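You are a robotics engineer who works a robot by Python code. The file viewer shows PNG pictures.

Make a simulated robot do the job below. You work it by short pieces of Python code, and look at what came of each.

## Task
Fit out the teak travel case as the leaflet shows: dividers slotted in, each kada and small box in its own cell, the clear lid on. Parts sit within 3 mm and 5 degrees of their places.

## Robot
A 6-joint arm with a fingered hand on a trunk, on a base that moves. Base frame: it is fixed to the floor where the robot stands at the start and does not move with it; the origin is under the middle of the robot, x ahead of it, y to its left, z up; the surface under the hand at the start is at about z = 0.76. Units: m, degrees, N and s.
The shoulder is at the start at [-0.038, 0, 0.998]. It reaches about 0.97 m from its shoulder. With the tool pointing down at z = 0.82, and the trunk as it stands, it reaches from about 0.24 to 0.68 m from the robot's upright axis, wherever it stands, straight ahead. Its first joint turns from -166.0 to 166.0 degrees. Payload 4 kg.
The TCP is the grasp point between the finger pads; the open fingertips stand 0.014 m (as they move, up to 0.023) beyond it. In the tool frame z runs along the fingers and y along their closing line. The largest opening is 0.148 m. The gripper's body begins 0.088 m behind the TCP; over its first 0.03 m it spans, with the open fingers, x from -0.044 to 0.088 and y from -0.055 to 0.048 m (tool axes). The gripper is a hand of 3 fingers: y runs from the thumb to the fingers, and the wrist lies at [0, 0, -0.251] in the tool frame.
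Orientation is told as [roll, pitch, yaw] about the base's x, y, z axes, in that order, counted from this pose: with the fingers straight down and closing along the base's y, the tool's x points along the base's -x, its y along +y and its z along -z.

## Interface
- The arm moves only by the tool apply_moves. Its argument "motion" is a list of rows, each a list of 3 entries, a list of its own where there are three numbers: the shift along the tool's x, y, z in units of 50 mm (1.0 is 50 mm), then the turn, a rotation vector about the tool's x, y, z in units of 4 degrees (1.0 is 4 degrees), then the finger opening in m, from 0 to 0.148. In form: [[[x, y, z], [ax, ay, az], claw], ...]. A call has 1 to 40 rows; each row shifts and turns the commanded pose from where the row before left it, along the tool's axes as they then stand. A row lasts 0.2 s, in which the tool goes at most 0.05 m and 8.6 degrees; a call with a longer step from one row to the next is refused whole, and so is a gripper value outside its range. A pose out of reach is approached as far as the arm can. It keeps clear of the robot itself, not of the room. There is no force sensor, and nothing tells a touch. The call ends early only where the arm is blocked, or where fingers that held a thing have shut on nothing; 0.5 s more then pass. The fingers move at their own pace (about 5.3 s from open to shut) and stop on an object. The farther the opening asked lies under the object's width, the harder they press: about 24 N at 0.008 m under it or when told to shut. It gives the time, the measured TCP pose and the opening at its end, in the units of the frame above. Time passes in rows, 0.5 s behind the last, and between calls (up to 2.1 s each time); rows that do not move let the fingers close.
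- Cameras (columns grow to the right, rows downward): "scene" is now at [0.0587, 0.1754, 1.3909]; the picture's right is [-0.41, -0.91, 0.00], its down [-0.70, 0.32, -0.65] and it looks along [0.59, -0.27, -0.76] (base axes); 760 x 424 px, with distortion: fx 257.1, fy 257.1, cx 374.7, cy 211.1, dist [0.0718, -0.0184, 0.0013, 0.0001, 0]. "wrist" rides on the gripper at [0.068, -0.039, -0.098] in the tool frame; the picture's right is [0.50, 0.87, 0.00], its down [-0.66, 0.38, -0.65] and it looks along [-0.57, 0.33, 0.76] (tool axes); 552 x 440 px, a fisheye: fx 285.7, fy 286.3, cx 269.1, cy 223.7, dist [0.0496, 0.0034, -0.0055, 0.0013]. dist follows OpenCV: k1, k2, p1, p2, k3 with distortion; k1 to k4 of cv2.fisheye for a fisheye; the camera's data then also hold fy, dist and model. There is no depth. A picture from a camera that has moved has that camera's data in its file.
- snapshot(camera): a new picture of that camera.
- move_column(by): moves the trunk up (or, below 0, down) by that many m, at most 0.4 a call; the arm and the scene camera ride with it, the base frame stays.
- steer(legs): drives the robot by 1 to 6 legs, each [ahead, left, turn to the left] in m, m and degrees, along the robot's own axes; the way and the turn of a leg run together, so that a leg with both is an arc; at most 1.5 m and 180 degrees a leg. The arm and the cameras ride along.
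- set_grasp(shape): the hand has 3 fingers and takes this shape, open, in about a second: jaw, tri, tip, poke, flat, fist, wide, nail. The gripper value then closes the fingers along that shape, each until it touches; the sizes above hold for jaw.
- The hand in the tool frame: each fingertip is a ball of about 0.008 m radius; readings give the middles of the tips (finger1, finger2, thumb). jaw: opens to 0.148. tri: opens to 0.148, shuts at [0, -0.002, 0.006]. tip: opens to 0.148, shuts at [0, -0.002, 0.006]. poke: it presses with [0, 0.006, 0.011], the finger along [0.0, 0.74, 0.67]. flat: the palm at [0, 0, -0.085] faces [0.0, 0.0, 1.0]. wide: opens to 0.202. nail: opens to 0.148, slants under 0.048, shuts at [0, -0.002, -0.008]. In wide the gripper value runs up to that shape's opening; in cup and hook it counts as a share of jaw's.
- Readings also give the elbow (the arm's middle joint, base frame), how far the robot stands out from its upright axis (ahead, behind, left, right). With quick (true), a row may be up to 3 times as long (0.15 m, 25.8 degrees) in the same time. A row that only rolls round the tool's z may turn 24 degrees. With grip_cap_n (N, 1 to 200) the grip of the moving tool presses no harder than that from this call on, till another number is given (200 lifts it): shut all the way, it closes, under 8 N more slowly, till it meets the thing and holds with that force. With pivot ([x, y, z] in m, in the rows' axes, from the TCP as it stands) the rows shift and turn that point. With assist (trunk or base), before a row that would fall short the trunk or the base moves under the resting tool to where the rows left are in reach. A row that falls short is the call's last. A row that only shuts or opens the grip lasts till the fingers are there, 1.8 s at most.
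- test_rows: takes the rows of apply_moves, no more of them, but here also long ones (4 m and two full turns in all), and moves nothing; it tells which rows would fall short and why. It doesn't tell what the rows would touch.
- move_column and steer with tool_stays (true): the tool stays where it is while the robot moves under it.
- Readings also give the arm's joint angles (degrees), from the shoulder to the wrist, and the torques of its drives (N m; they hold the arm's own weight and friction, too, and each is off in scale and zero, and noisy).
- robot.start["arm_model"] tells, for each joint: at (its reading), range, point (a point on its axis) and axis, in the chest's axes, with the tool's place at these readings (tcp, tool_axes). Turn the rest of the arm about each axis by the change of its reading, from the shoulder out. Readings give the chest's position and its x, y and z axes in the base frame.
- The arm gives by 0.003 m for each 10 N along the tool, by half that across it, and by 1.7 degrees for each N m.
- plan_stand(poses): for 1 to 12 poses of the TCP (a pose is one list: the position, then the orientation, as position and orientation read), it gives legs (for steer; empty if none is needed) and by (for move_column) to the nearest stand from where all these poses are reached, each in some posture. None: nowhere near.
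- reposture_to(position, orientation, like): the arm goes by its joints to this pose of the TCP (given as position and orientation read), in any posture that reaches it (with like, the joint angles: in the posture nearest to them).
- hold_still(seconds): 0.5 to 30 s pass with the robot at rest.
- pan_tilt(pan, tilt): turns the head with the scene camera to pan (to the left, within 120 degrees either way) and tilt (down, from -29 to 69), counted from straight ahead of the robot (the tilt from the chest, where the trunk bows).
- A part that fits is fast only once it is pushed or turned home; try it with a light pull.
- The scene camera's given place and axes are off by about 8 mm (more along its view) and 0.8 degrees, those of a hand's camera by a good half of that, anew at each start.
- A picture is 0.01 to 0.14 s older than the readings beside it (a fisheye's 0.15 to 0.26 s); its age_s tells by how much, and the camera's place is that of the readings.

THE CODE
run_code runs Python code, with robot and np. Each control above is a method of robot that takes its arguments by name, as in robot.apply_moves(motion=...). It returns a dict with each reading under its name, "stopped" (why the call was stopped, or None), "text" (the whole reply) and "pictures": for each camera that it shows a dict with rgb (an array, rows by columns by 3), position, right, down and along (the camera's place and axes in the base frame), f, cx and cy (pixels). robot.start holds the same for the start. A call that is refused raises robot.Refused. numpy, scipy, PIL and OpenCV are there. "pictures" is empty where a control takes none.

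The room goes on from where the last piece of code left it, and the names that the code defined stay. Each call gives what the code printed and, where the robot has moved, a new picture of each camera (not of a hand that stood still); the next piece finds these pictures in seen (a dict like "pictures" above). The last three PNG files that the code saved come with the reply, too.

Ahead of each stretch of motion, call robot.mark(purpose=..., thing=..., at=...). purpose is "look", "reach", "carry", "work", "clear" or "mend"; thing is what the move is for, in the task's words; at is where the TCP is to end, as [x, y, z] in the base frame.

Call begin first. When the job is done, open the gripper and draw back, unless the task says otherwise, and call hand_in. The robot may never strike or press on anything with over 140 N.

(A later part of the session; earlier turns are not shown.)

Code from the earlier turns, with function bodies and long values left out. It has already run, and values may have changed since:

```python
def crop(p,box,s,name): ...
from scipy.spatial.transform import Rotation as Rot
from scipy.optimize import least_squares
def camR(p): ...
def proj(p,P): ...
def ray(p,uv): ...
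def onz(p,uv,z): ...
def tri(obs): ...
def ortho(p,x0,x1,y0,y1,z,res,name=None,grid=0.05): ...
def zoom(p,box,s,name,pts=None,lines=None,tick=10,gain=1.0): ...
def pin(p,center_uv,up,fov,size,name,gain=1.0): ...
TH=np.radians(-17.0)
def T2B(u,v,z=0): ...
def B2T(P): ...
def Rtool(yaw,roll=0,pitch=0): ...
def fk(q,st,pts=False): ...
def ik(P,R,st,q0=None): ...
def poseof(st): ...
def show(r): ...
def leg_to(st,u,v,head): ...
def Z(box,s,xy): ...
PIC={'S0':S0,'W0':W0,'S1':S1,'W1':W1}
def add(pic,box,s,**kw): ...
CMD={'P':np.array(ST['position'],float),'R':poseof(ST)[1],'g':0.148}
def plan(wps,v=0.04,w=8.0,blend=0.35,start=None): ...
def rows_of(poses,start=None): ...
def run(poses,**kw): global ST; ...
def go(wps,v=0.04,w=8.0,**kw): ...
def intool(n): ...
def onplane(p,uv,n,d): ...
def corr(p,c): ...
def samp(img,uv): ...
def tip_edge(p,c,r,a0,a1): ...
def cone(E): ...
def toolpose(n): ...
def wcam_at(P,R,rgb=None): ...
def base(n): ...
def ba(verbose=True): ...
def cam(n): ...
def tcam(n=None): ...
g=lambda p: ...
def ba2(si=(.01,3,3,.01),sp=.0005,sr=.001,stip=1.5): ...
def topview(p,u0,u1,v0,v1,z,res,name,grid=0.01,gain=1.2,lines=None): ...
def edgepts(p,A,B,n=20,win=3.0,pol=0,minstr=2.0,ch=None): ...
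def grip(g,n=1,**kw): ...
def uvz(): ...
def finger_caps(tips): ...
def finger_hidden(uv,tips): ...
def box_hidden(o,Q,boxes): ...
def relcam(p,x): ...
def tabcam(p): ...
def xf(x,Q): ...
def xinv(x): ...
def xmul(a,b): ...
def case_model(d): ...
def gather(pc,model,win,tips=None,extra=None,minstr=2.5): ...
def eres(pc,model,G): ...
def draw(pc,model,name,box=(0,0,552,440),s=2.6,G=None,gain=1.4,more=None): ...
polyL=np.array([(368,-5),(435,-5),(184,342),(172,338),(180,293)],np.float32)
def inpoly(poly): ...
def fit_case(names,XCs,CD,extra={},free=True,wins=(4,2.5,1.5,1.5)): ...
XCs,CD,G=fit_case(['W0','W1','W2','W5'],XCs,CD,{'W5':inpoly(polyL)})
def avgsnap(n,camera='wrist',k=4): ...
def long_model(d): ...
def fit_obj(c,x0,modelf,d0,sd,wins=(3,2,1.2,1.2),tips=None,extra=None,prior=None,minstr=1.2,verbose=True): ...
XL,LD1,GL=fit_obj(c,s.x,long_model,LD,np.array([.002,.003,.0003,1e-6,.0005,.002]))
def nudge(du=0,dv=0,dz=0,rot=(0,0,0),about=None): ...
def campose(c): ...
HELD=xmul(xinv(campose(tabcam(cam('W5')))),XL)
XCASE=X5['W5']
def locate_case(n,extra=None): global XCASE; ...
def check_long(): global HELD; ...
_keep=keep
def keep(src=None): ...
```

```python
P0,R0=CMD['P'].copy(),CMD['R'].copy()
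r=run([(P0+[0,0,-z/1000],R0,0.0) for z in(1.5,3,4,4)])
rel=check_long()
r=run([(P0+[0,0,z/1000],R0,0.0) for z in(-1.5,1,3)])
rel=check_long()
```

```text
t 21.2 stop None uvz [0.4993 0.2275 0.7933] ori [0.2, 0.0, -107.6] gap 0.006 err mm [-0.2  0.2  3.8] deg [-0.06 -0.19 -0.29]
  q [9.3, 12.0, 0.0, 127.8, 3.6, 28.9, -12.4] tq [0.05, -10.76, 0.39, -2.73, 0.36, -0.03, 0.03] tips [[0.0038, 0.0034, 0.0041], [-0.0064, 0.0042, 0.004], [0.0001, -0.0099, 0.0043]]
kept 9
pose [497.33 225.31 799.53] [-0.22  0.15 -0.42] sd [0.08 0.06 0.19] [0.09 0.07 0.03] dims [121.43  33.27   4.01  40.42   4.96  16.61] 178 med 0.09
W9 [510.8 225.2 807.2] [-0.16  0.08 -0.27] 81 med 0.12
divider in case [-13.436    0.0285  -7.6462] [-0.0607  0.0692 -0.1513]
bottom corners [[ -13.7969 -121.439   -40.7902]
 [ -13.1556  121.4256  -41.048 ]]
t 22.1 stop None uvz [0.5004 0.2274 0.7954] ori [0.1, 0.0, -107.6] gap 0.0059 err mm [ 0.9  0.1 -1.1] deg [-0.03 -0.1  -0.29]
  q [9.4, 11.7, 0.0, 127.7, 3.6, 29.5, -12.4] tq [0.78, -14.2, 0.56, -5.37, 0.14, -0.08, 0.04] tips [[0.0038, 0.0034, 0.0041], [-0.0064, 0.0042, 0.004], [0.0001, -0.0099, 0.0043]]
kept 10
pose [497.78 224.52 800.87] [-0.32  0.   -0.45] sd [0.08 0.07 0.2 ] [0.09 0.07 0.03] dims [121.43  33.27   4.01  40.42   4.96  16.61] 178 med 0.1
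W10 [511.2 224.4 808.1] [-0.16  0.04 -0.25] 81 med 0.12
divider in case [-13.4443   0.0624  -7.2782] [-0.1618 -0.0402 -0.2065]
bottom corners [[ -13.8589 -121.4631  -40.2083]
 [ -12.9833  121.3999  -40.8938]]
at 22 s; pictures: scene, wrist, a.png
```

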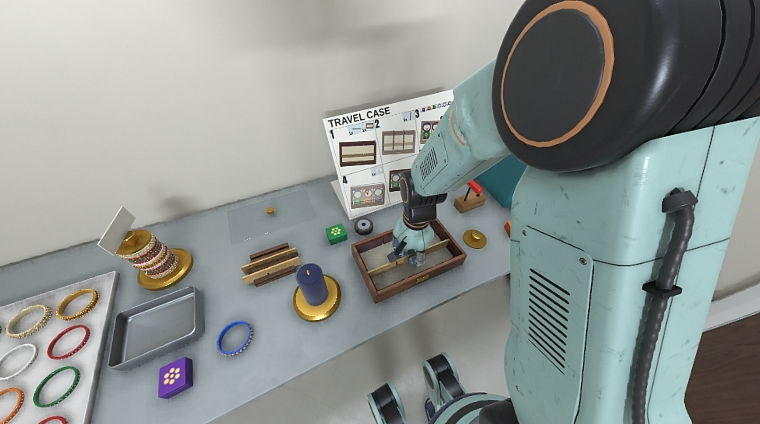

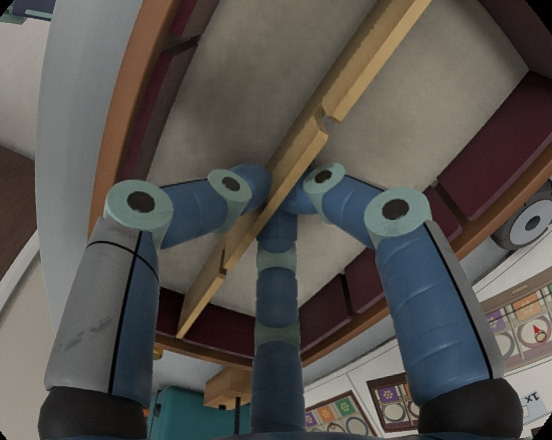

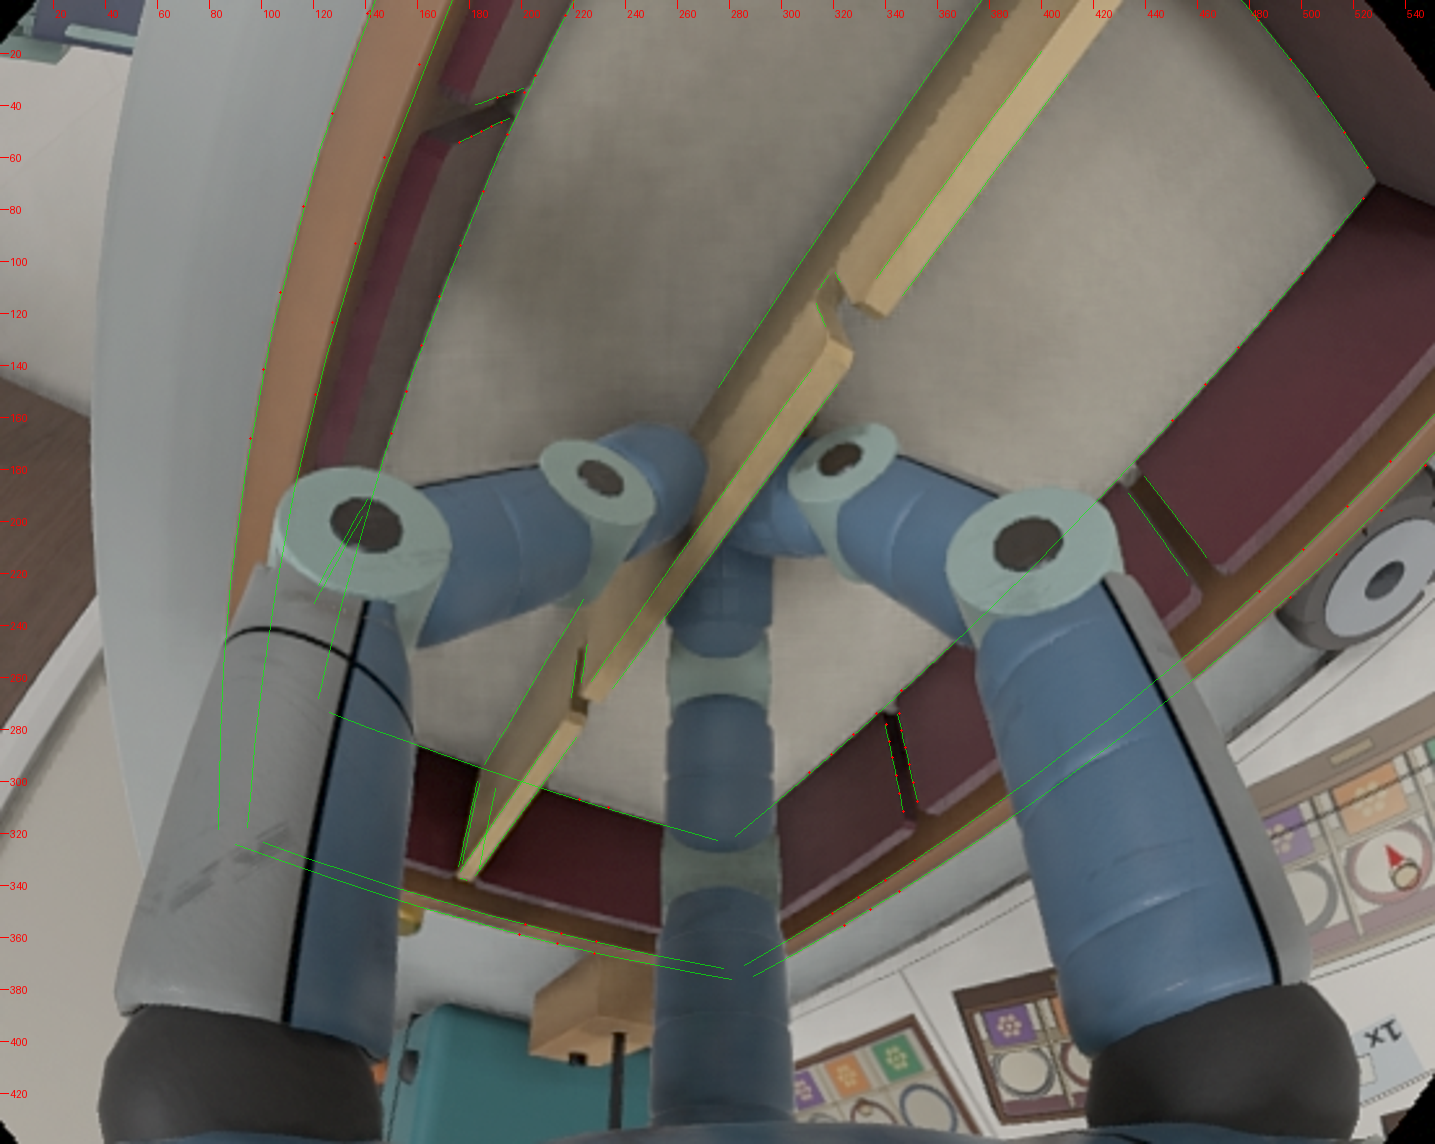

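```python
robot.mark(purpose='clear',thing='long divider',at=(P0+[0,0,0.05]).tolist())
r=run([(P0+[0,0,0.0005],R0,0.0),(P0+[0,0,0.0005],R0,0.02)])
robot.mark(purpose='reach',thing='first short divider',at=T2B(0.649,0.586,0.795).tolist())
r=go([(P0+[0,0,0.03],None,0.02,0.02),(T2B(0.52,0.25,0.86),None,None,0.03),(T2B(0.635,0.40,0.87),None,None,0.042),(T2B(0.649,0.575,0.86),None,None,0.042),(T2B(0.649,0.586,0.825),Rtool(-107.3),None,0.02)])
```

```text
t 23.3 stop None uvz [0.4995 0.2244 0.7935] ori [0.0, 0.0, -107.6] gap 0.0223 err mm [ 0.  -2.9 -0.5] deg [ 0.    0.   -0.29]
  q [9.5, 11.9, 0.0, 127.8, 3.7, 29.1, -12.6] tq [1.0, -14.63, 0.51, -5.0, 0.15, -0.17, 0.04] tips [[0.0156, 0.009, 0.0047], [-0.0146, 0.0088, 0.0045], [-0.0002, -0.018, 0.005]]
t 27.0 stop None uvz [0.6483 0.5866 0.8234] ori [0.1, 0.0, -107.6] gap 0.0214 err mm [-0.7  0.6 -1.6] deg [-0.03 -0.1  -0.3 ]
  q [-31.2, 35.9, 0.0, 77.6, -7.0, 57.1, 34.4] tq [-1.63, -21.98, 0.75, -7.51, 0.22, -0.25, 0.0] tips [[0.0162, 0.0091, 0.0058], [-0.0154, 0.0096, 0.0056], [-0.0002, -0.018, 0.005]]
at 27 s; pictures: scene, wrist
```

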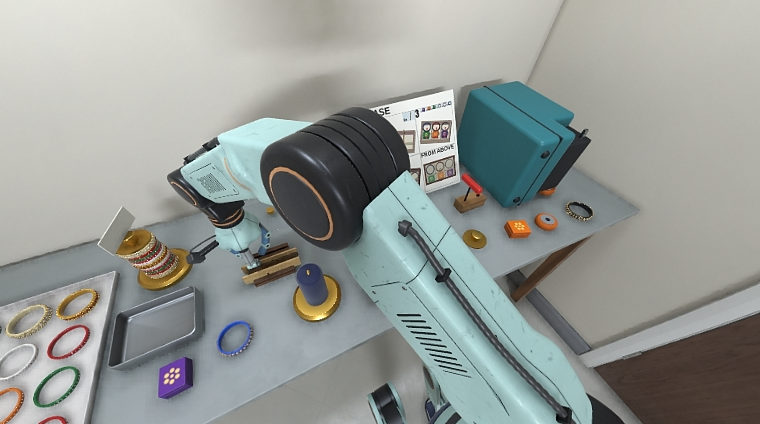

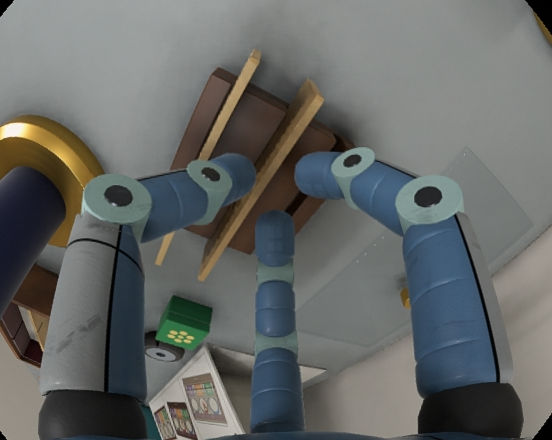

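```python
n=keep(); c=cam('W'+n); print(B2T(toolpose(n)[0]),uvz())
topview(c,0.59,0.70,0.46,0.66,0.797,0.00015,'a.png')
```

```text
kept 11
[0.6489 0.5863 0.8239] [0.649 0.586 0.825]
at 27 s; pictures: a.png
```

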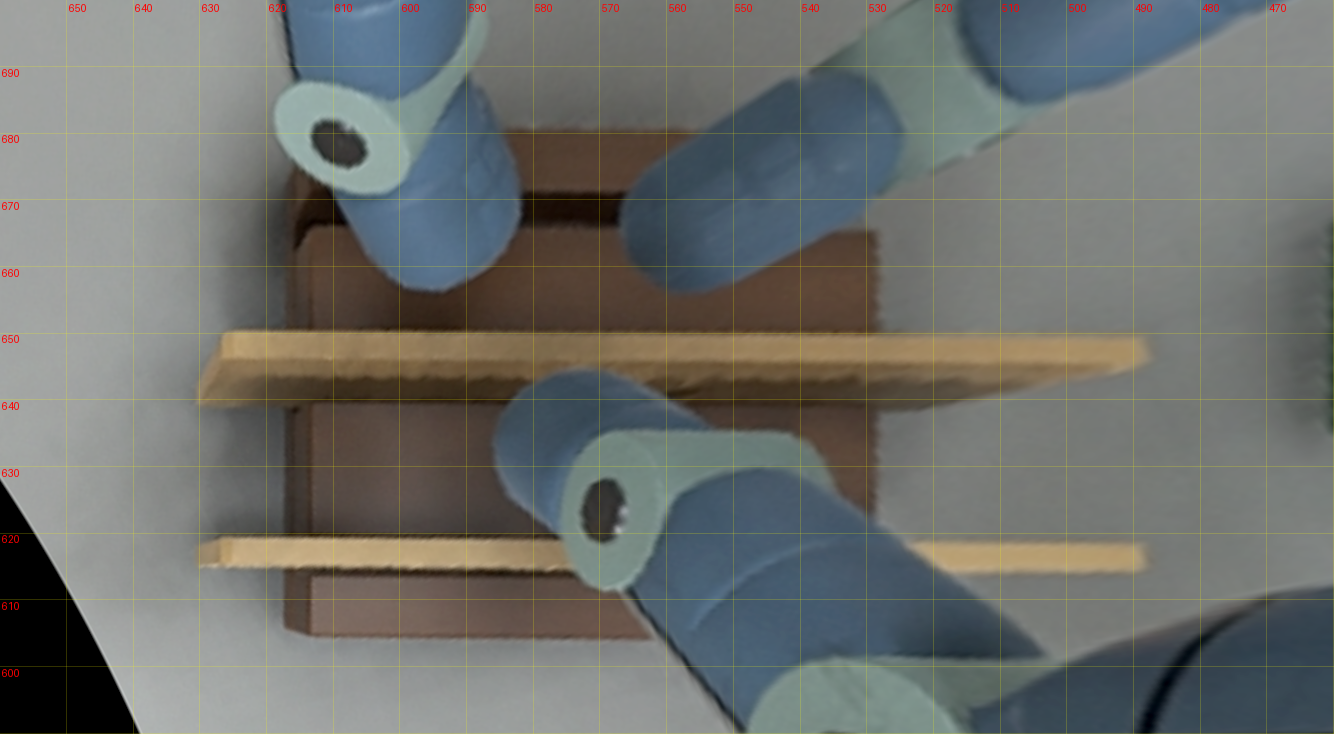

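```python
ps=plan([(T2B(0.651,0.5845,0.812),None,0.0165,0.010),(T2B(0.651,0.5845,0.7955),None,0.0165,0.010)])
r=run(ps+[(ps[-1][0],ps[-1][1],0.0165),(ps[-1][0],ps[-1][1],0.0),(ps[-1][0],ps[-1][1],0.0)])
if r['finger_gap']>0.003:
    tgt=T2B(0.510+0.026,0.2255+0.0404-0.0028,0.846)
    robot.mark(purpose='carry',thing='first short divider',at=(tgt-[0,0,0.05]).tolist())
    r=go([(T2B(0.651,0.5845,0.828),None,None,0.012),(T2B(0.651,0.57,0.865),None,None,0.025),(T2B(0.635,0.40,0.87),Rtool(-135),None,0.036),(T2B(0.575,0.29,0.868),Rtool(-180),None,0.03),(tgt+[0,0,0.014],Rtool(-197.3),None,0.025),(tgt,None,None,0.012)])
```

```text
t 29.7 stop None uvz [0.6508 0.5841 0.794 ] ori [0.0, 0.0, -107.6] gap 0.0036 err mm [-0.2 -0.4 -1.5] deg [ 0.   0.  -0.3]
  q [-30.5, 38.2, 0.0, 78.5, -7.1, 53.8, 34.2] tq [-1.59, -22.81, 0.46, -7.75, 0.16, -0.26, -0.01] tips [[0.0053, 0.0038, 0.0056], [-0.0042, 0.0041, 0.004], [0.0012, -0.0102, 0.0048]]
t 34.0 stop None uvz [0.5361 0.2606 0.8437] ori [0.0, 0.3, 162.9] gap 0.0036 err mm [ 0.1 -2.5 -2.3] deg [-0.09 -0.29  0.2 ]
  q [3.7, 8.8, 0.0, 120.3, 1.1, 39.3, 85.1] tq [0.55, -14.54, 0.36, -6.38, 0.09, -0.14, 0.04] tips [[0.0053, 0.0038, 0.0056], [-0.0042, 0.0041, 0.004], [0.0012, -0.0102, 0.0048]]
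at 34 s; pictures: scene, wrist
```

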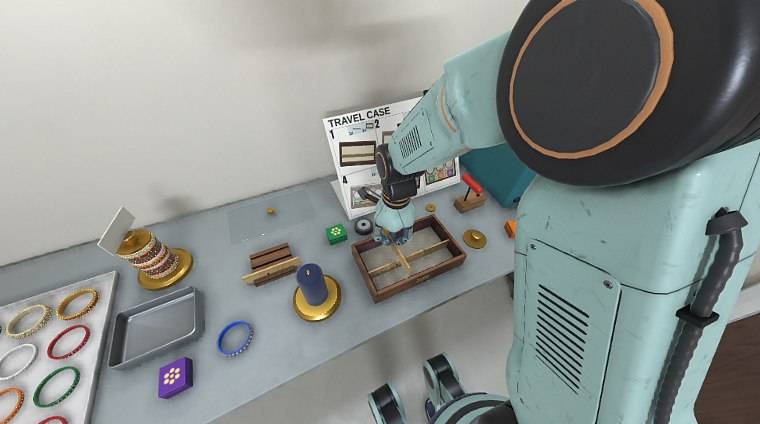

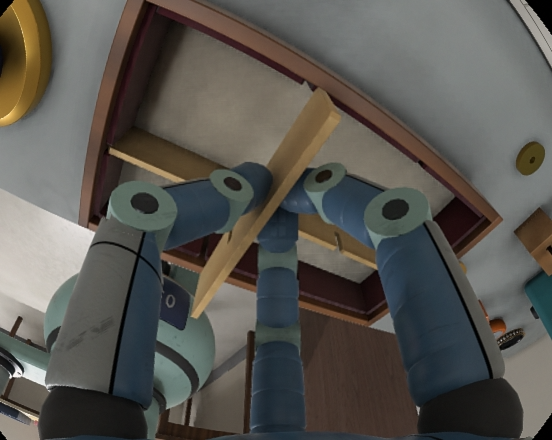

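```python
n='W'+keep(); avgsnap(n); NS1=n
zoom(PIC[n],(180,200,300,330),9,'b.png',gain=1.6)
zoom(PIC[n],(250,60,370,190),9,'c.png',gain=1.6)
polyS=np.array([(318,86),(342,115),(200,320),(190,316),(197,275)],np.float32)
def hide_long(pcpos): return lambda Q:box_hidden(pcpos,Q,[((CD[6]-.0025,-.123,-.045),(CD[6]+.0025,.123,-.006))])
def both(n,poly,extra_boxes=[]):
    o=relcam(tabcam(cam(n)),XCASE)['position']; bx=[((CD[6]-.003,-.123,-.045),(CD[6]+.003,.123,-.006))]+extra_boxes
    return lambda Q,uv:(inpoly(poly)(Q,uv) if poly is not None else np.zeros(len(Q),bool))|box_hidden(o,Q,bx)
XCASE=np.r_[0.5108,0.2245,0.807,0,0,-0.004]
G=locate_case(n,both(n,polyS))
draw(relcam(tabcam(cam(n)),XCASE),case_model(CD),'a.png',G=G)
```

```text
kept 12
W12 [509.2 224.3 805.3] [-0.2   0.28  0.03] 91 med 0.21
at 34 s; pictures: b.png, c.png, a.png
```

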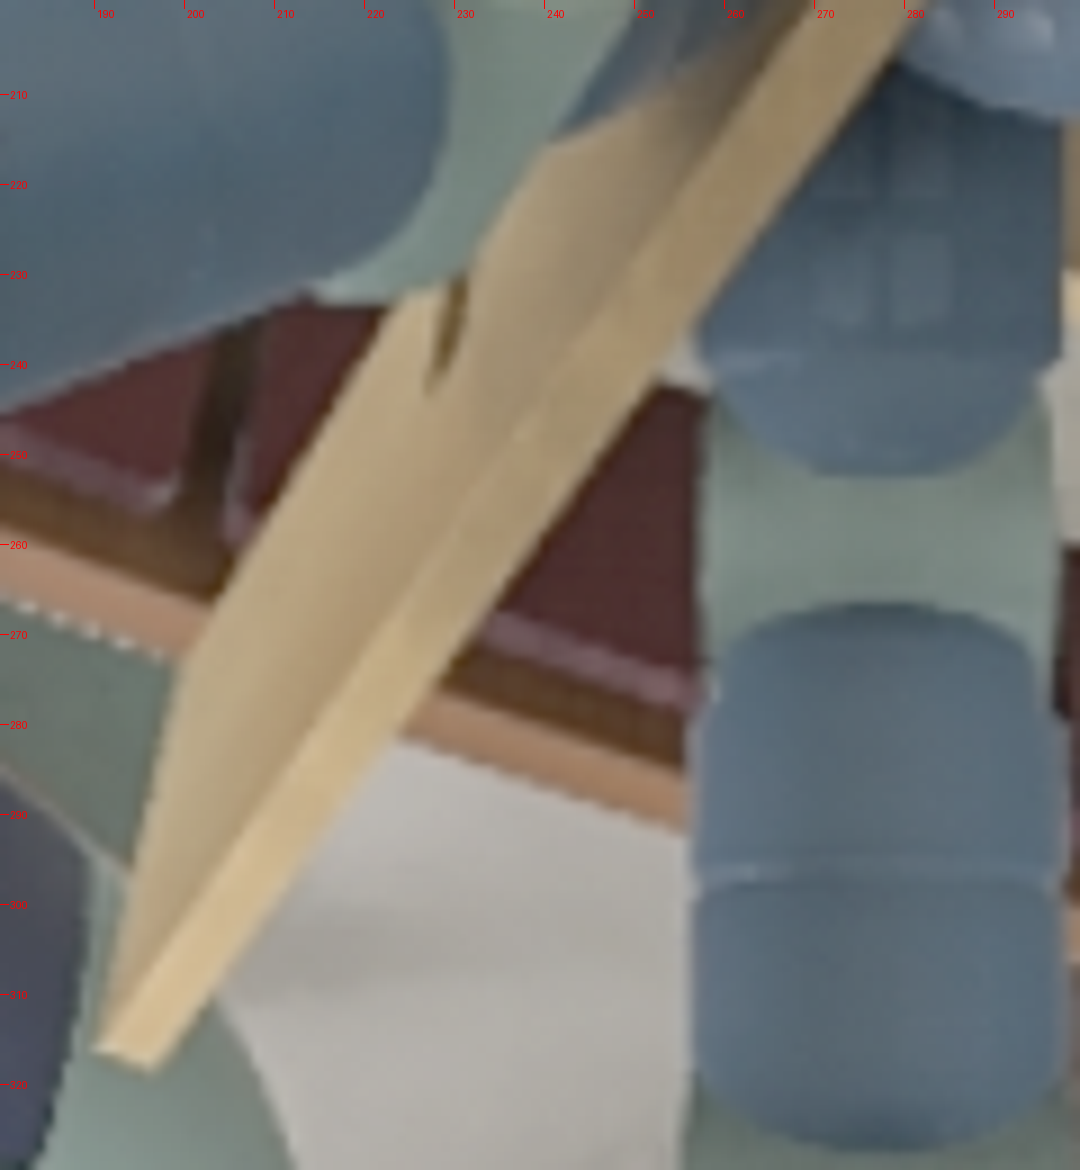

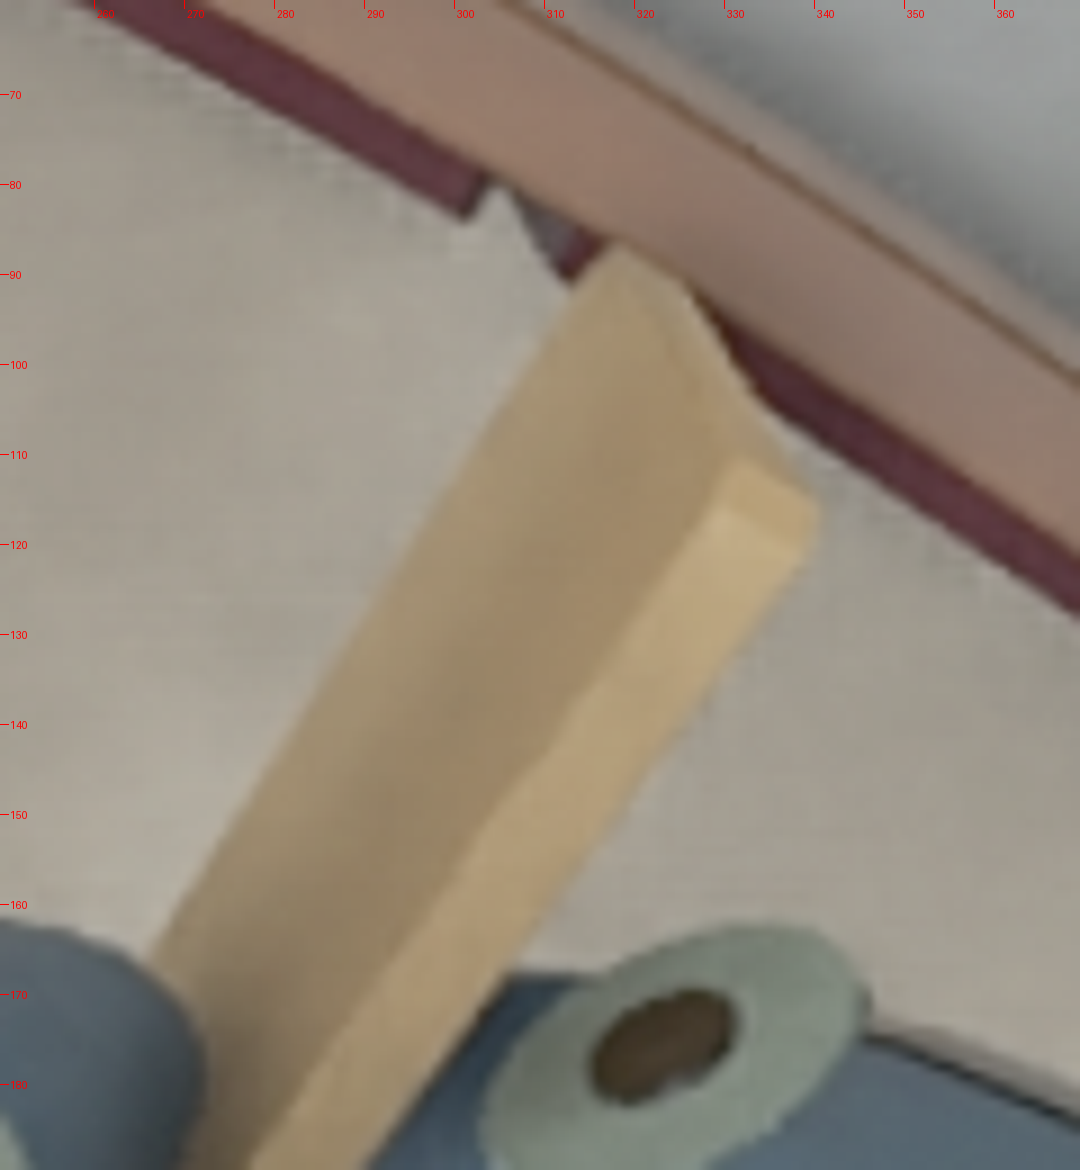

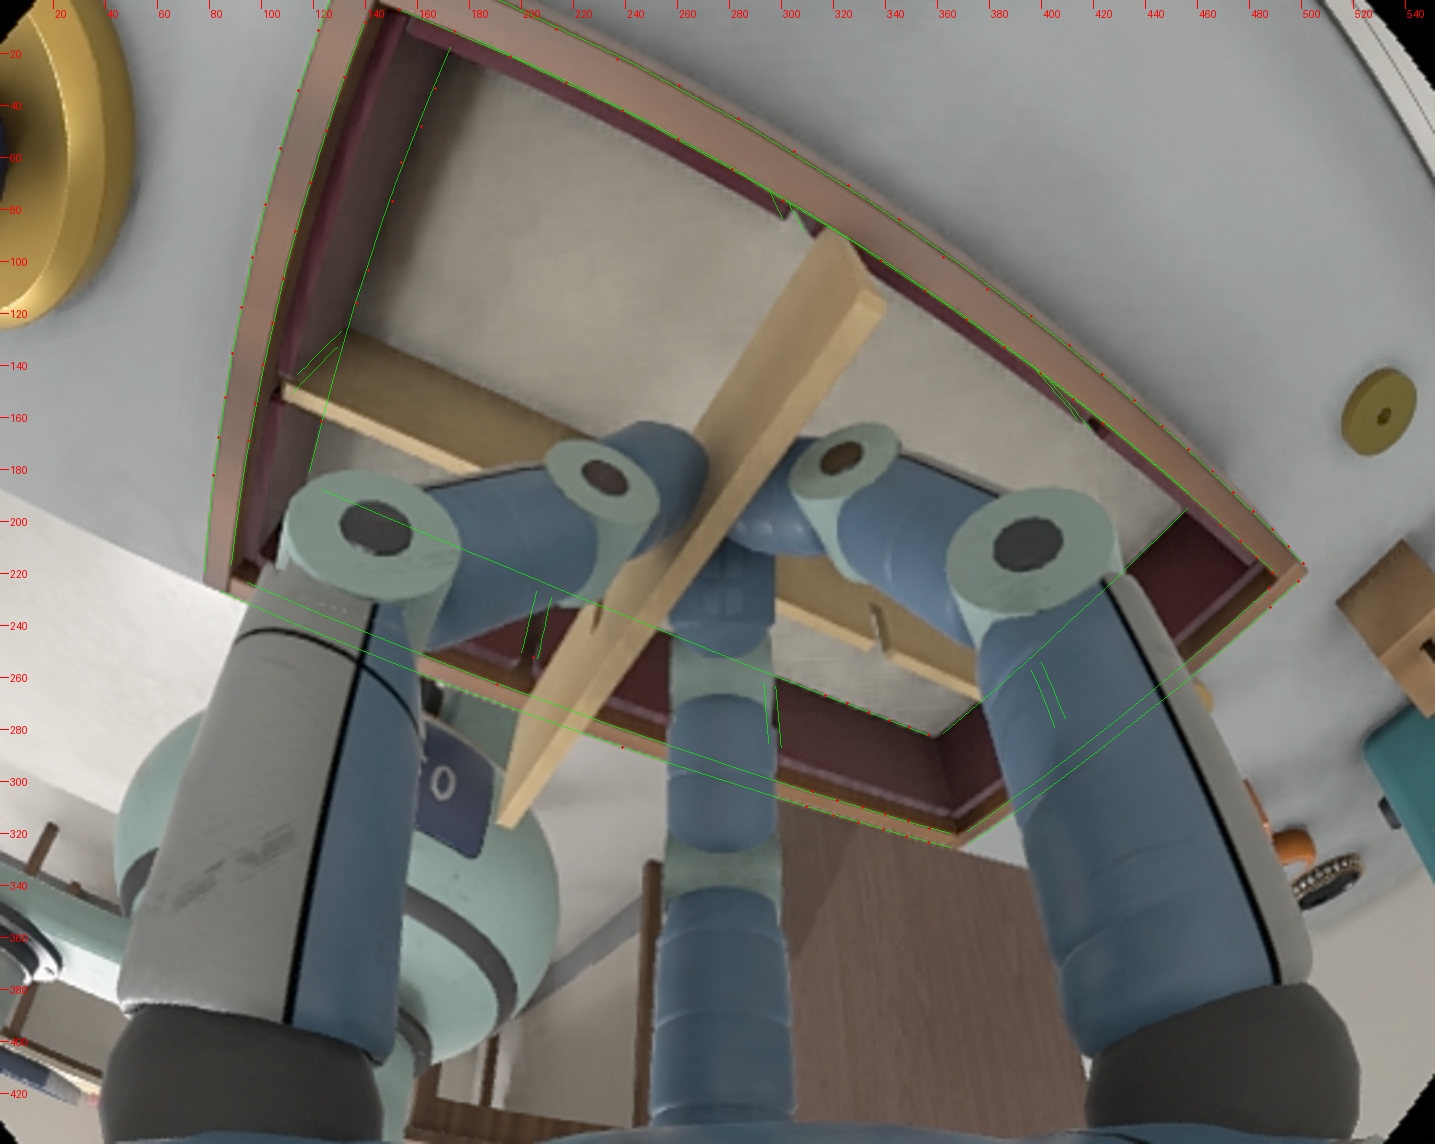

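```python
def long_model2(d):
    S,_=long_model(d); S=[s for s in S if not(s[0][2]==0 and s[1][2]==0 and s[0][1]==s[1][1])]; return S,[]
for m in('W5','W6','W8','W9'):
    c=tabcam(cam(m)); fit_obj(c,xmul(campose(c),HELD),long_model2,LD1,np.array([.002,.003,.0003,1e-6,.0005,.002]))
def short_model(d,side=-1):
    L,H,t,nb,nw,ch=d; h=t/2; S=[]
    S+=[((h,-L+.005,0),(h,L-.004,0),50),((-h,-L+.005,0),(-h,L-.004,0),30)]
    S+=[((-h,-L+.005,-H),(-h,-nb-.008,-H),16),((-h,.033,-H),(-h,L-.004,-H),20),((-h,-L,-.004),(-h,-L,-H+.004),14),((-h*.4,-L+ch,0),(h*.4,-L+ch,0),3)]
    S+=[((h,L,-.005),(h,L,-H+.006),10),((-h*.5,L-ch,0),(h*.5,L-ch,0),4),((-h*.5,L,-ch),(h*.5,L,-ch),4),((-h*.5,L,-H+ch),(h*.5,L,-H+ch),4)]
    S+=[((-h,-nb-nw/2,-.0195),(-h,-nb-nw/2,-.024),4),((-h,-nb+nw/2,-.018),(-h,-nb+nw/2,-.021),3)]
    return S,[]
SD=np.array([.068,.03327,.004,.01319,.005,.0018])
c=tabcam(cam(n)); tp=B2T(toolpose(n[1:])[0])
kp=[((.002,-.0662,0),Z((180,200),9,(155,1073))),((-.002,-.0662,0),Z((180,200),9,(92,1050))),((-.002,-.068,-.0315),Z((180,200),9,(178,685))),((.002,.0662,0),Z((250,60),9,(806,560))),((-.002,.0662,0),Z((250,60),9,(718,507))),((-.002,.068,-.0315),Z((250,60),9,(621,245)))]
s=least_squares(lambda x:np.concatenate([proj(relcam(c,x),np.array(P))-uv for P,uv in kp]),np.r_[tp+[-.026,.003,.004],0,0,-np.pi/2]); print(s.x,s.fun,tp)
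RS=np.r_[0,0,0,0,0,np.pi/2]
for L,sdL,sdH in((.068,.003,1e-6),(.0675,1e-6,.003),(.0685,1e-6,.003)):
    SD[0]=L; XS,SD1,GS=fit_obj(c,s.x,short_model,SD,np.array([sdL,sdH,.0002,.002,.0003,.0005]))
    rel=xmul(xinv(XCASE),XS); print(' in case',rel[:3]*1000,np.degrees(xmul(rel,RS)[3:]),'bottom',xf(rel,np.array([[0,-SD1[0],-SD1[1]],[0,SD1[0],-SD1[1]]])).ravel()*1000)
draw(relcam(c,XS),short_model(SD1),'a.png',box=(160,60,380,330),s=5,G=GS)
```

```text
pose [499.89 223.87 850.03] [-0.31 -0.52  0.03] sd [0.1  0.07 0.26] [0.18 0.31 0.06] dims [121.63  34.02   4.    40.42   4.97  16.93] 174 med 0.09
pose [496.9  222.81 840.96] [-0.43 -0.43 -0.57] sd [0.1  0.07 0.27] [0.18 0.3  0.06] dims [121.53  33.86   4.    40.42   5.    16.85] 173 med 0.08
pose [496.48 224.32 800.01] [-0.34 -0.34 -0.48] sd [0.11 0.07 0.28] [0.17 0.35 0.06] dims [120.4   34.02   3.95  40.42   4.94  17.77] 176 med 0.09
pose [497.22 225.35 799.84] [-0.24 -0.17 -0.43] sd [0.11 0.08 0.29] [0.17 0.35 0.06] dims [121.3   33.98   3.95  40.42   4.98  18.08] 176 med 0.09
[ 0.5124  0.2635  0.8506 -0.0086 -0.0245 -1.5621] [-0.1453 -0.5493  0.4971 -0.089  -0.4345  0.7465  0.2401  0.3567 -0.388  -0.2566  0.2331 -0.1852] [0.5367 0.2608 0.8442]
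pose [513.91 263.95 851.87] [ -0.81  -1.12 -89.59] sd [1.15 0.44 1.13] [0.23 0.11 0.05] dims [66.42 33.27  3.92 13.3   4.96  1.48] 159 med 0.09
 in case [ 4.4572 39.4411 46.726 ] [-1.0259 -0.4803  0.3753] bottom [-61.6776  38.4063  12.9096  71.1536  39.2863  14.0154]
pose [512.59 263.41 850.48] [ -0.86  -1.14 -89.6 ] sd [0.05 0.07 0.18] [0.24 0.11 0.05] dims [67.5  33.95  3.98 13.61  5.03  1.51] 159 med 0.09
 in case [ 3.1455 38.9103 45.3335] [-1.0708 -0.4531  0.3642] bottom [-64.0806  37.8427  10.86    70.9125  38.7107  11.9195]
pose [511.38 262.92 849.23] [ -0.85  -1.13 -89.6 ] sd [0.05 0.07 0.18] [0.24 0.11 0.05] dims [68.5  34.43  4.04 13.84  5.08  1.53] 159 med 0.09
 in case [ 1.9409 38.4305 44.075 ] [-1.0636 -0.4582  0.3664] bottom [-66.2781  37.3492   9.1091  70.7147  38.2354  10.1964]
at 34 s; pictures: a.png
```

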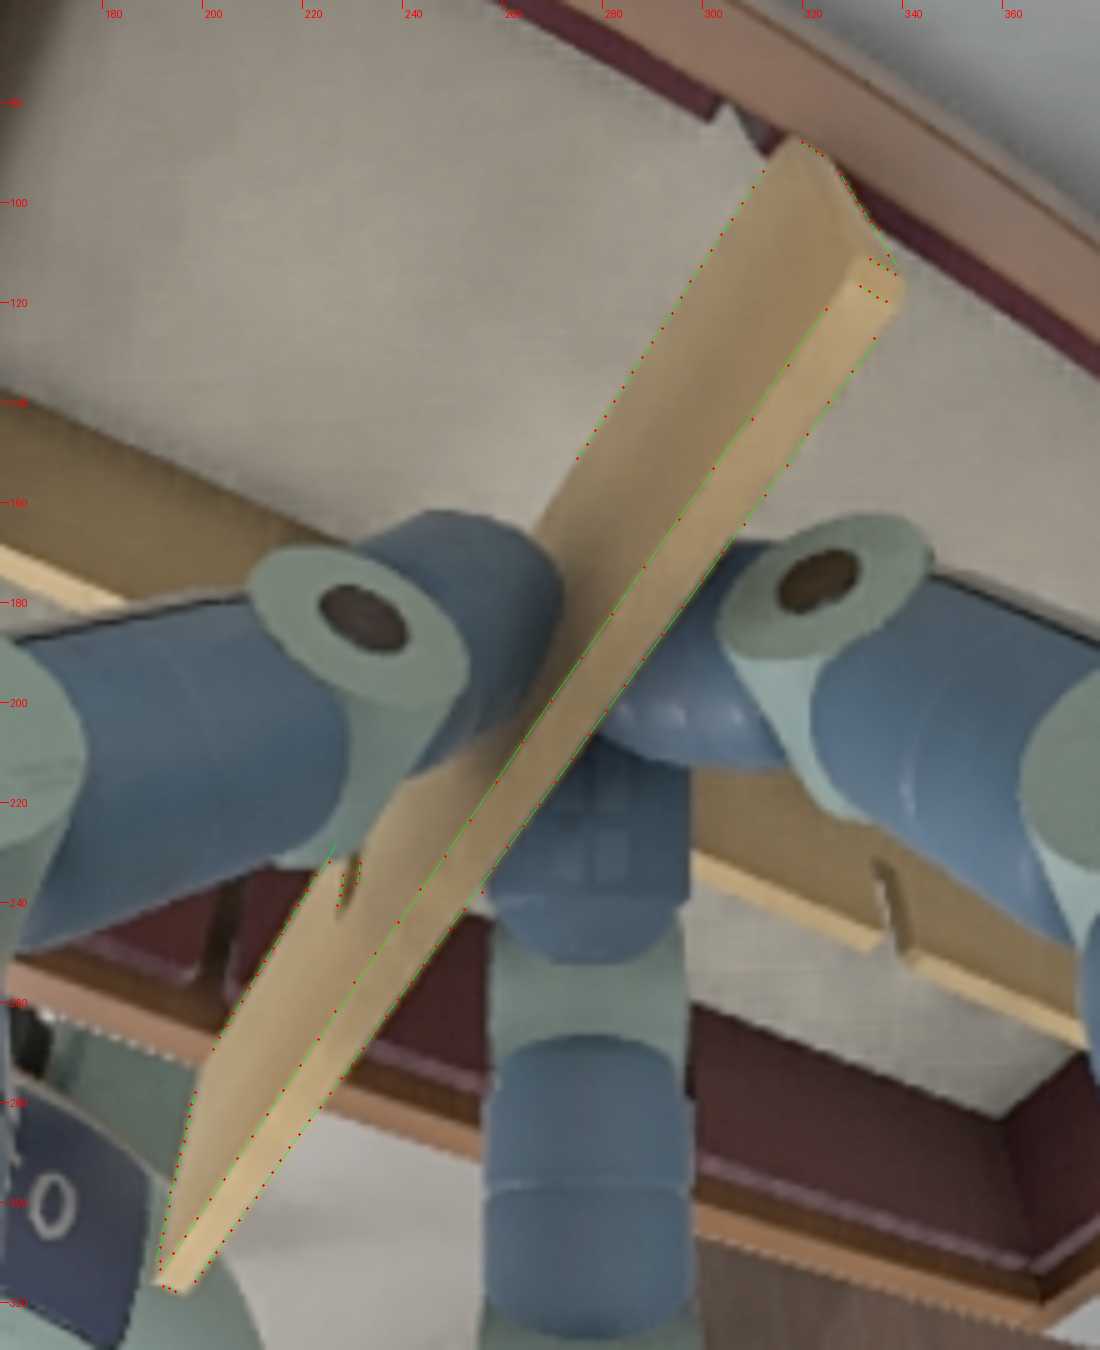

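```python
SD=np.array([.0675,.034,.004,.0135,.005,.0015])
XS,_,GS=fit_obj(c,XS,short_model,SD,np.full(6,1e-6),wins=(4,3,2,1.2)); HELD=xmul(xinv(campose(c)),XS)
TB=np.r_[0,0,0,0,0,TH]
def aim(Xnow,rel_t,Xc=None,cmd=None):
    D=xmul(TB,xmul(xmul(xmul(XCASE if Xc is None else Xc,rel_t),xinv(Xnow)),xinv(TB))); cmd=cmd or CMD
    return xf(D,cmd['P']),Rot.from_rotvec(D[3:]).as_matrix()@cmd['R']
EXB=[]
def check_short(modelf=short_model,RS=RS):
    global HELD,XS
    n='W'+keep(); avgsnap(n); c=tabcam(cam(n))
    XS,_,GS=fit_obj(c,xmul(campose(c),HELD),modelf,SD,np.full(6,1e-6)); HELD=xmul(xinv(campose(c)),XS)
    G=locate_case(n,both(n,polyS,EXB)); rel=xmul(xinv(XCASE),XS)
    print(' in case',rel[:3]*1000,np.degrees(xmul(rel,RS)[3:]),'bottom',xf(rel,np.array([[0,-SD[0],-SD[1]],[0,SD[0],-SD[1]]])).ravel()*1000)
    draw(relcam(c,XCASE),case_model(CD),'a.png',G=G,more=[xf(rel,np.array(s[:2])) for s in modelf(SD)[0]]); return rel
_cm=case_model
def case_model(d):
    S,bx=_cm(d); A,B,w,l,d1,d2,sa,sb,sw=d
    for s in(-1,1):
        S.append(((s*(A-w-l),-.112,-d1),(s*(A-w-l),.112,-d1),24)); S.append(((-.06,s*(B-w-l),-d1),(.06,s*(B-w-l),-d1),12))
    return S,bx
CD[4]=0.0068
Xn={**XCs,'W12':XCASE}
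import inspect
def fit_case_d1(names,Xn,extra):
    best=[]
    for d1 in(.006,.0065,.007,.0075):
        cd=CD.copy(); cd[4]=d1; X,cd,G=fit_case(names,Xn,cd,extra,wins=(2,1.5))
        best.append((sum(np.log1p((eres(relcam(tabcam(cam(n)),X[n]),case_model(cd),G[n])/.3)**2).mean() for n in names),d1,X,cd))
    print([b[:2] for b in best]); return min(best,key=lambda b:b[0])[2:]
Xn,CD=fit_case_d1(['W1','W2','W5','W12'],Xn,{'W5':inpoly(polyL),'W12':both('W12',polyS)}); XCASE=Xn['W12']
rel=xmul(xinv(XCASE),XS); print(' in case',rel[:3]*1000,np.degrees(xmul(rel,RS)[3:]))
P,R=aim(XS,np.r_[0,CD[7],0.035,0,0,-np.pi/2]); print(B2T(P-CMD['P'])*1000)
assert np.linalg.norm(P-CMD['P'])<0.014
r=go([(P,R,None,0.006)]); rel=check_short()
```

```text
pose [512.58 263.41 850.48] [ -0.89  -1.16 -89.6 ] sd [0.03 0.05 0.12] [0.06 0.09 0.03] dims [67.5 34.   4.  13.5  5.   1.5] 159 med 0.1
CD [ 77.1521 130.9993   7.6446   4.3925   6.0045  40.487  -13.3433  40.3249   4.7674]
W1 [511.8 226.2 807.6] [-0.23 -0.02 -0.17] 219 med 0.13
W2 [510.9 226.4 807.5] [-0.17  0.03 -1.02] 165 med 0.08
W5 [511.2 224.1 806.5] [-0.17 -0.05 -0.23] 141 med 0.13
W12 [509.4 224.3 805.4] [-0.11  0.25 -0.07] 117 med 0.16
CD [ 77.1238 130.9999   7.7212   4.2136   6.5003  40.8001 -13.3386  40.33     4.7847]
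W1 [511.7 226.2 807.7] [-0.25 -0.02 -0.18] 219 med 0.14
W2 [510.9 226.4 807.7] [-0.2  0.  -1. ] 165 med 0.11
W5 [511.3 224.1 806.7] [-0.15 -0.04 -0.24] 141 med 0.12
W12 [509.3 224.3 805.4] [-0.15  0.27 -0.02] 119 med 0.19
CD [ 77.0698 131.0005   7.6384   4.1752   6.9974  41.0707 -13.3436  40.3543   4.7991]
W1 [511.8 226.3 807.6] [-0.24  0.02 -0.16] 220 med 0.15
W2 [510.8 226.3 807.7] [-0.19  0.02 -1.  ] 165 med 0.1
W5 [511.2 224.  806.7] [-0.13 -0.15 -0.2 ] 141 med 0.15
W12 [509.2 224.3 805.3] [-0.18  0.31 -0.02] 119 med 0.17
CD [ 77.027  131.0008   7.5797   4.1573   7.4955  41.2367 -13.334   40.3998   4.8138]
W1 [511.8 226.3 807.6] [-0.25  0.05 -0.15] 222 med 0.16
W2 [510.8 226.1 807.8] [-0.16  0.04 -1.02] 166 med 0.11
W5 [511.1 223.9 806.6] [-0.1  -0.29 -0.18] 142 med 0.16
W12 [509.1 224.3 805.3] [-0.2   0.33 -0.03] 119 med 0.17
[(np.float64(2.200179463698968), 0.006), (np.float64(2.1062008606434146), 0.0065), (np.float64(2.212004984850265), 0.007), (np.float64(2.39720998355752), 0.0075)]
 in case [ 3.0135 38.9834 45.1957] [-1.1533 -0.4416  0.4145]
[ -3.0988   1.241  -10.3716]
t 35.2 stop None uvz [0.5332 0.2636 0.8357] ori [-1.1, -0.3, 162.4] gap 0.0036 err mm [ 0.3 -0.7  0.1] deg [-0.09 -0.13  0.12]
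  q [4.1, 9.7, 0.0, 120.8, 3.0, 38.5, 83.6] tq [0.64, -14.35, 0.53, -6.46, 0.19, -0.24, 0.02] tips [[0.0053, 0.0038, 0.0056], [-0.0042, 0.0041, 0.004], [0.0012, -0.0102, 0.0048]]
kept 13
pose [509.79 265.94 841.82] [ -0.53   0.29 -90.08] sd [0.05 0.06 0.16] [0.07 0.12 0.04] dims [67.5 34.   4.  13.5  5.   1.5] 160 med 0.11
W13 [510.8 224.8 806.7] [-0.03  0.24 -0.2 ] 128 med 0.17
 in case [-1.2875 41.1673 35.1731] [-0.1224  0.286   0.1167] bottom [-68.9561  40.9574   1.5107  66.0419  41.2315   0.8366]
at 35 s; pictures: scene, wrist, a.png
```

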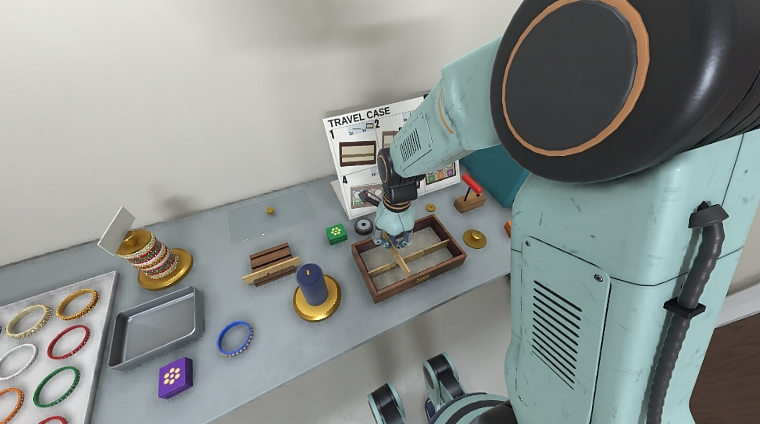

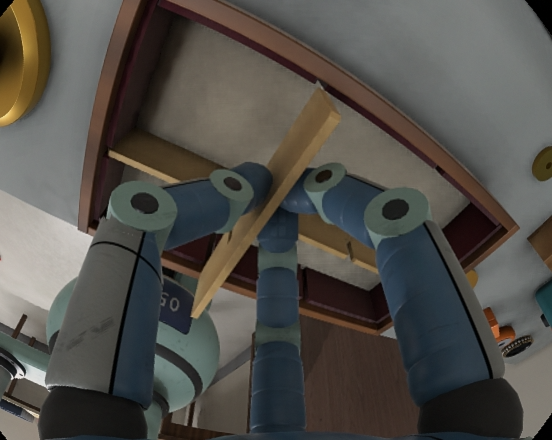

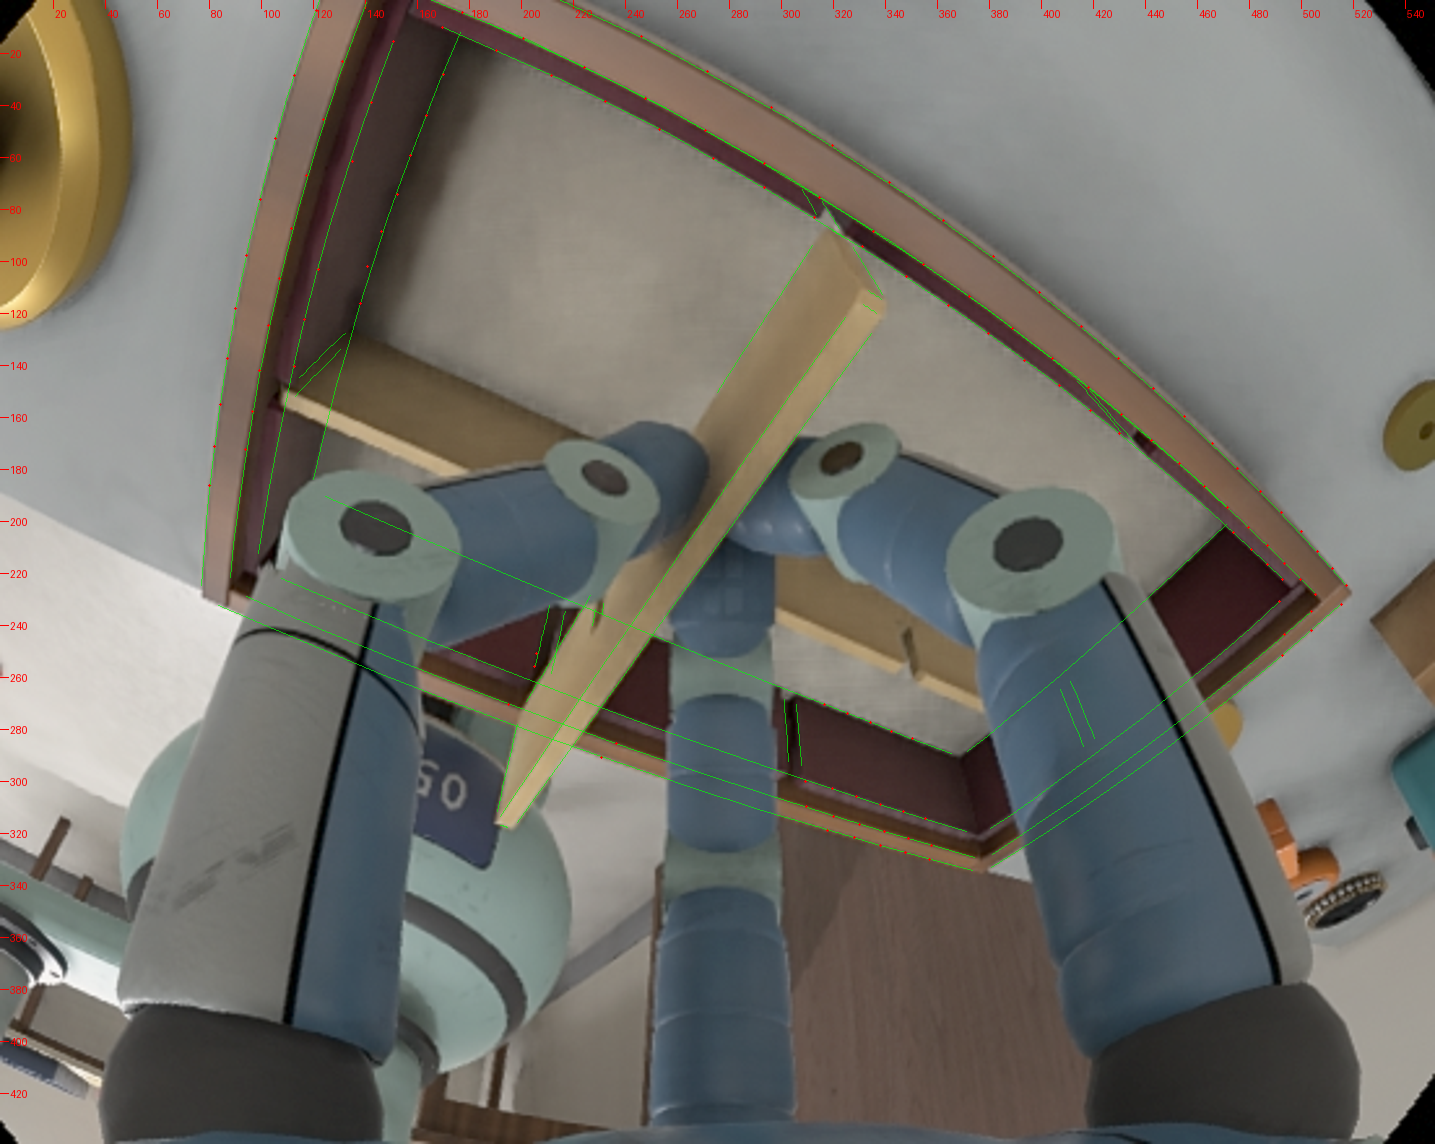

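```python
r=go([(*nudge(1.3,-0.6,-1),None,0.002),(*nudge(1.3,-0.6,-14),None,0.004)]); rel=check_short()
```

```text
t 36.8 stop None uvz [0.5338 0.2638 0.822 ] ori [-1.1, -0.3, 162.3] gap 0.004 err mm [-0.4  0.1  0.4] deg [-0.09 -0.13  0.02]
  q [4.1, 11.5, 0.0, 121.0, 3.1, 36.6, 83.5] tq [0.71, -14.32, 0.73, -5.82, 0.26, -0.18, 0.0] tips [[0.0053, 0.0038, 0.0056], [-0.0042, 0.0041, 0.004], [0.0012, -0.0102, 0.0048]]
kept 14
pose [509.66 266.51 827.39] [ -0.01  -0.32 -90.5 ] sd [0.05 0.06 0.17] [0.08 0.12 0.04] dims [67.5 34.   4.  13.5  5.   1.5] 158 med 0.13
W14 [508.9 225.4 806.1] [ 0.    0.15 -0.21] 121 med 0.19
 in case [ 0.5813 41.0847 21.2423] [-0.2126 -0.3447 -0.2888] bottom [-66.7124  41.2976 -13.1636  68.2835  40.6185 -12.3501]
at 37 s; pictures: scene, wrist, a.png
```

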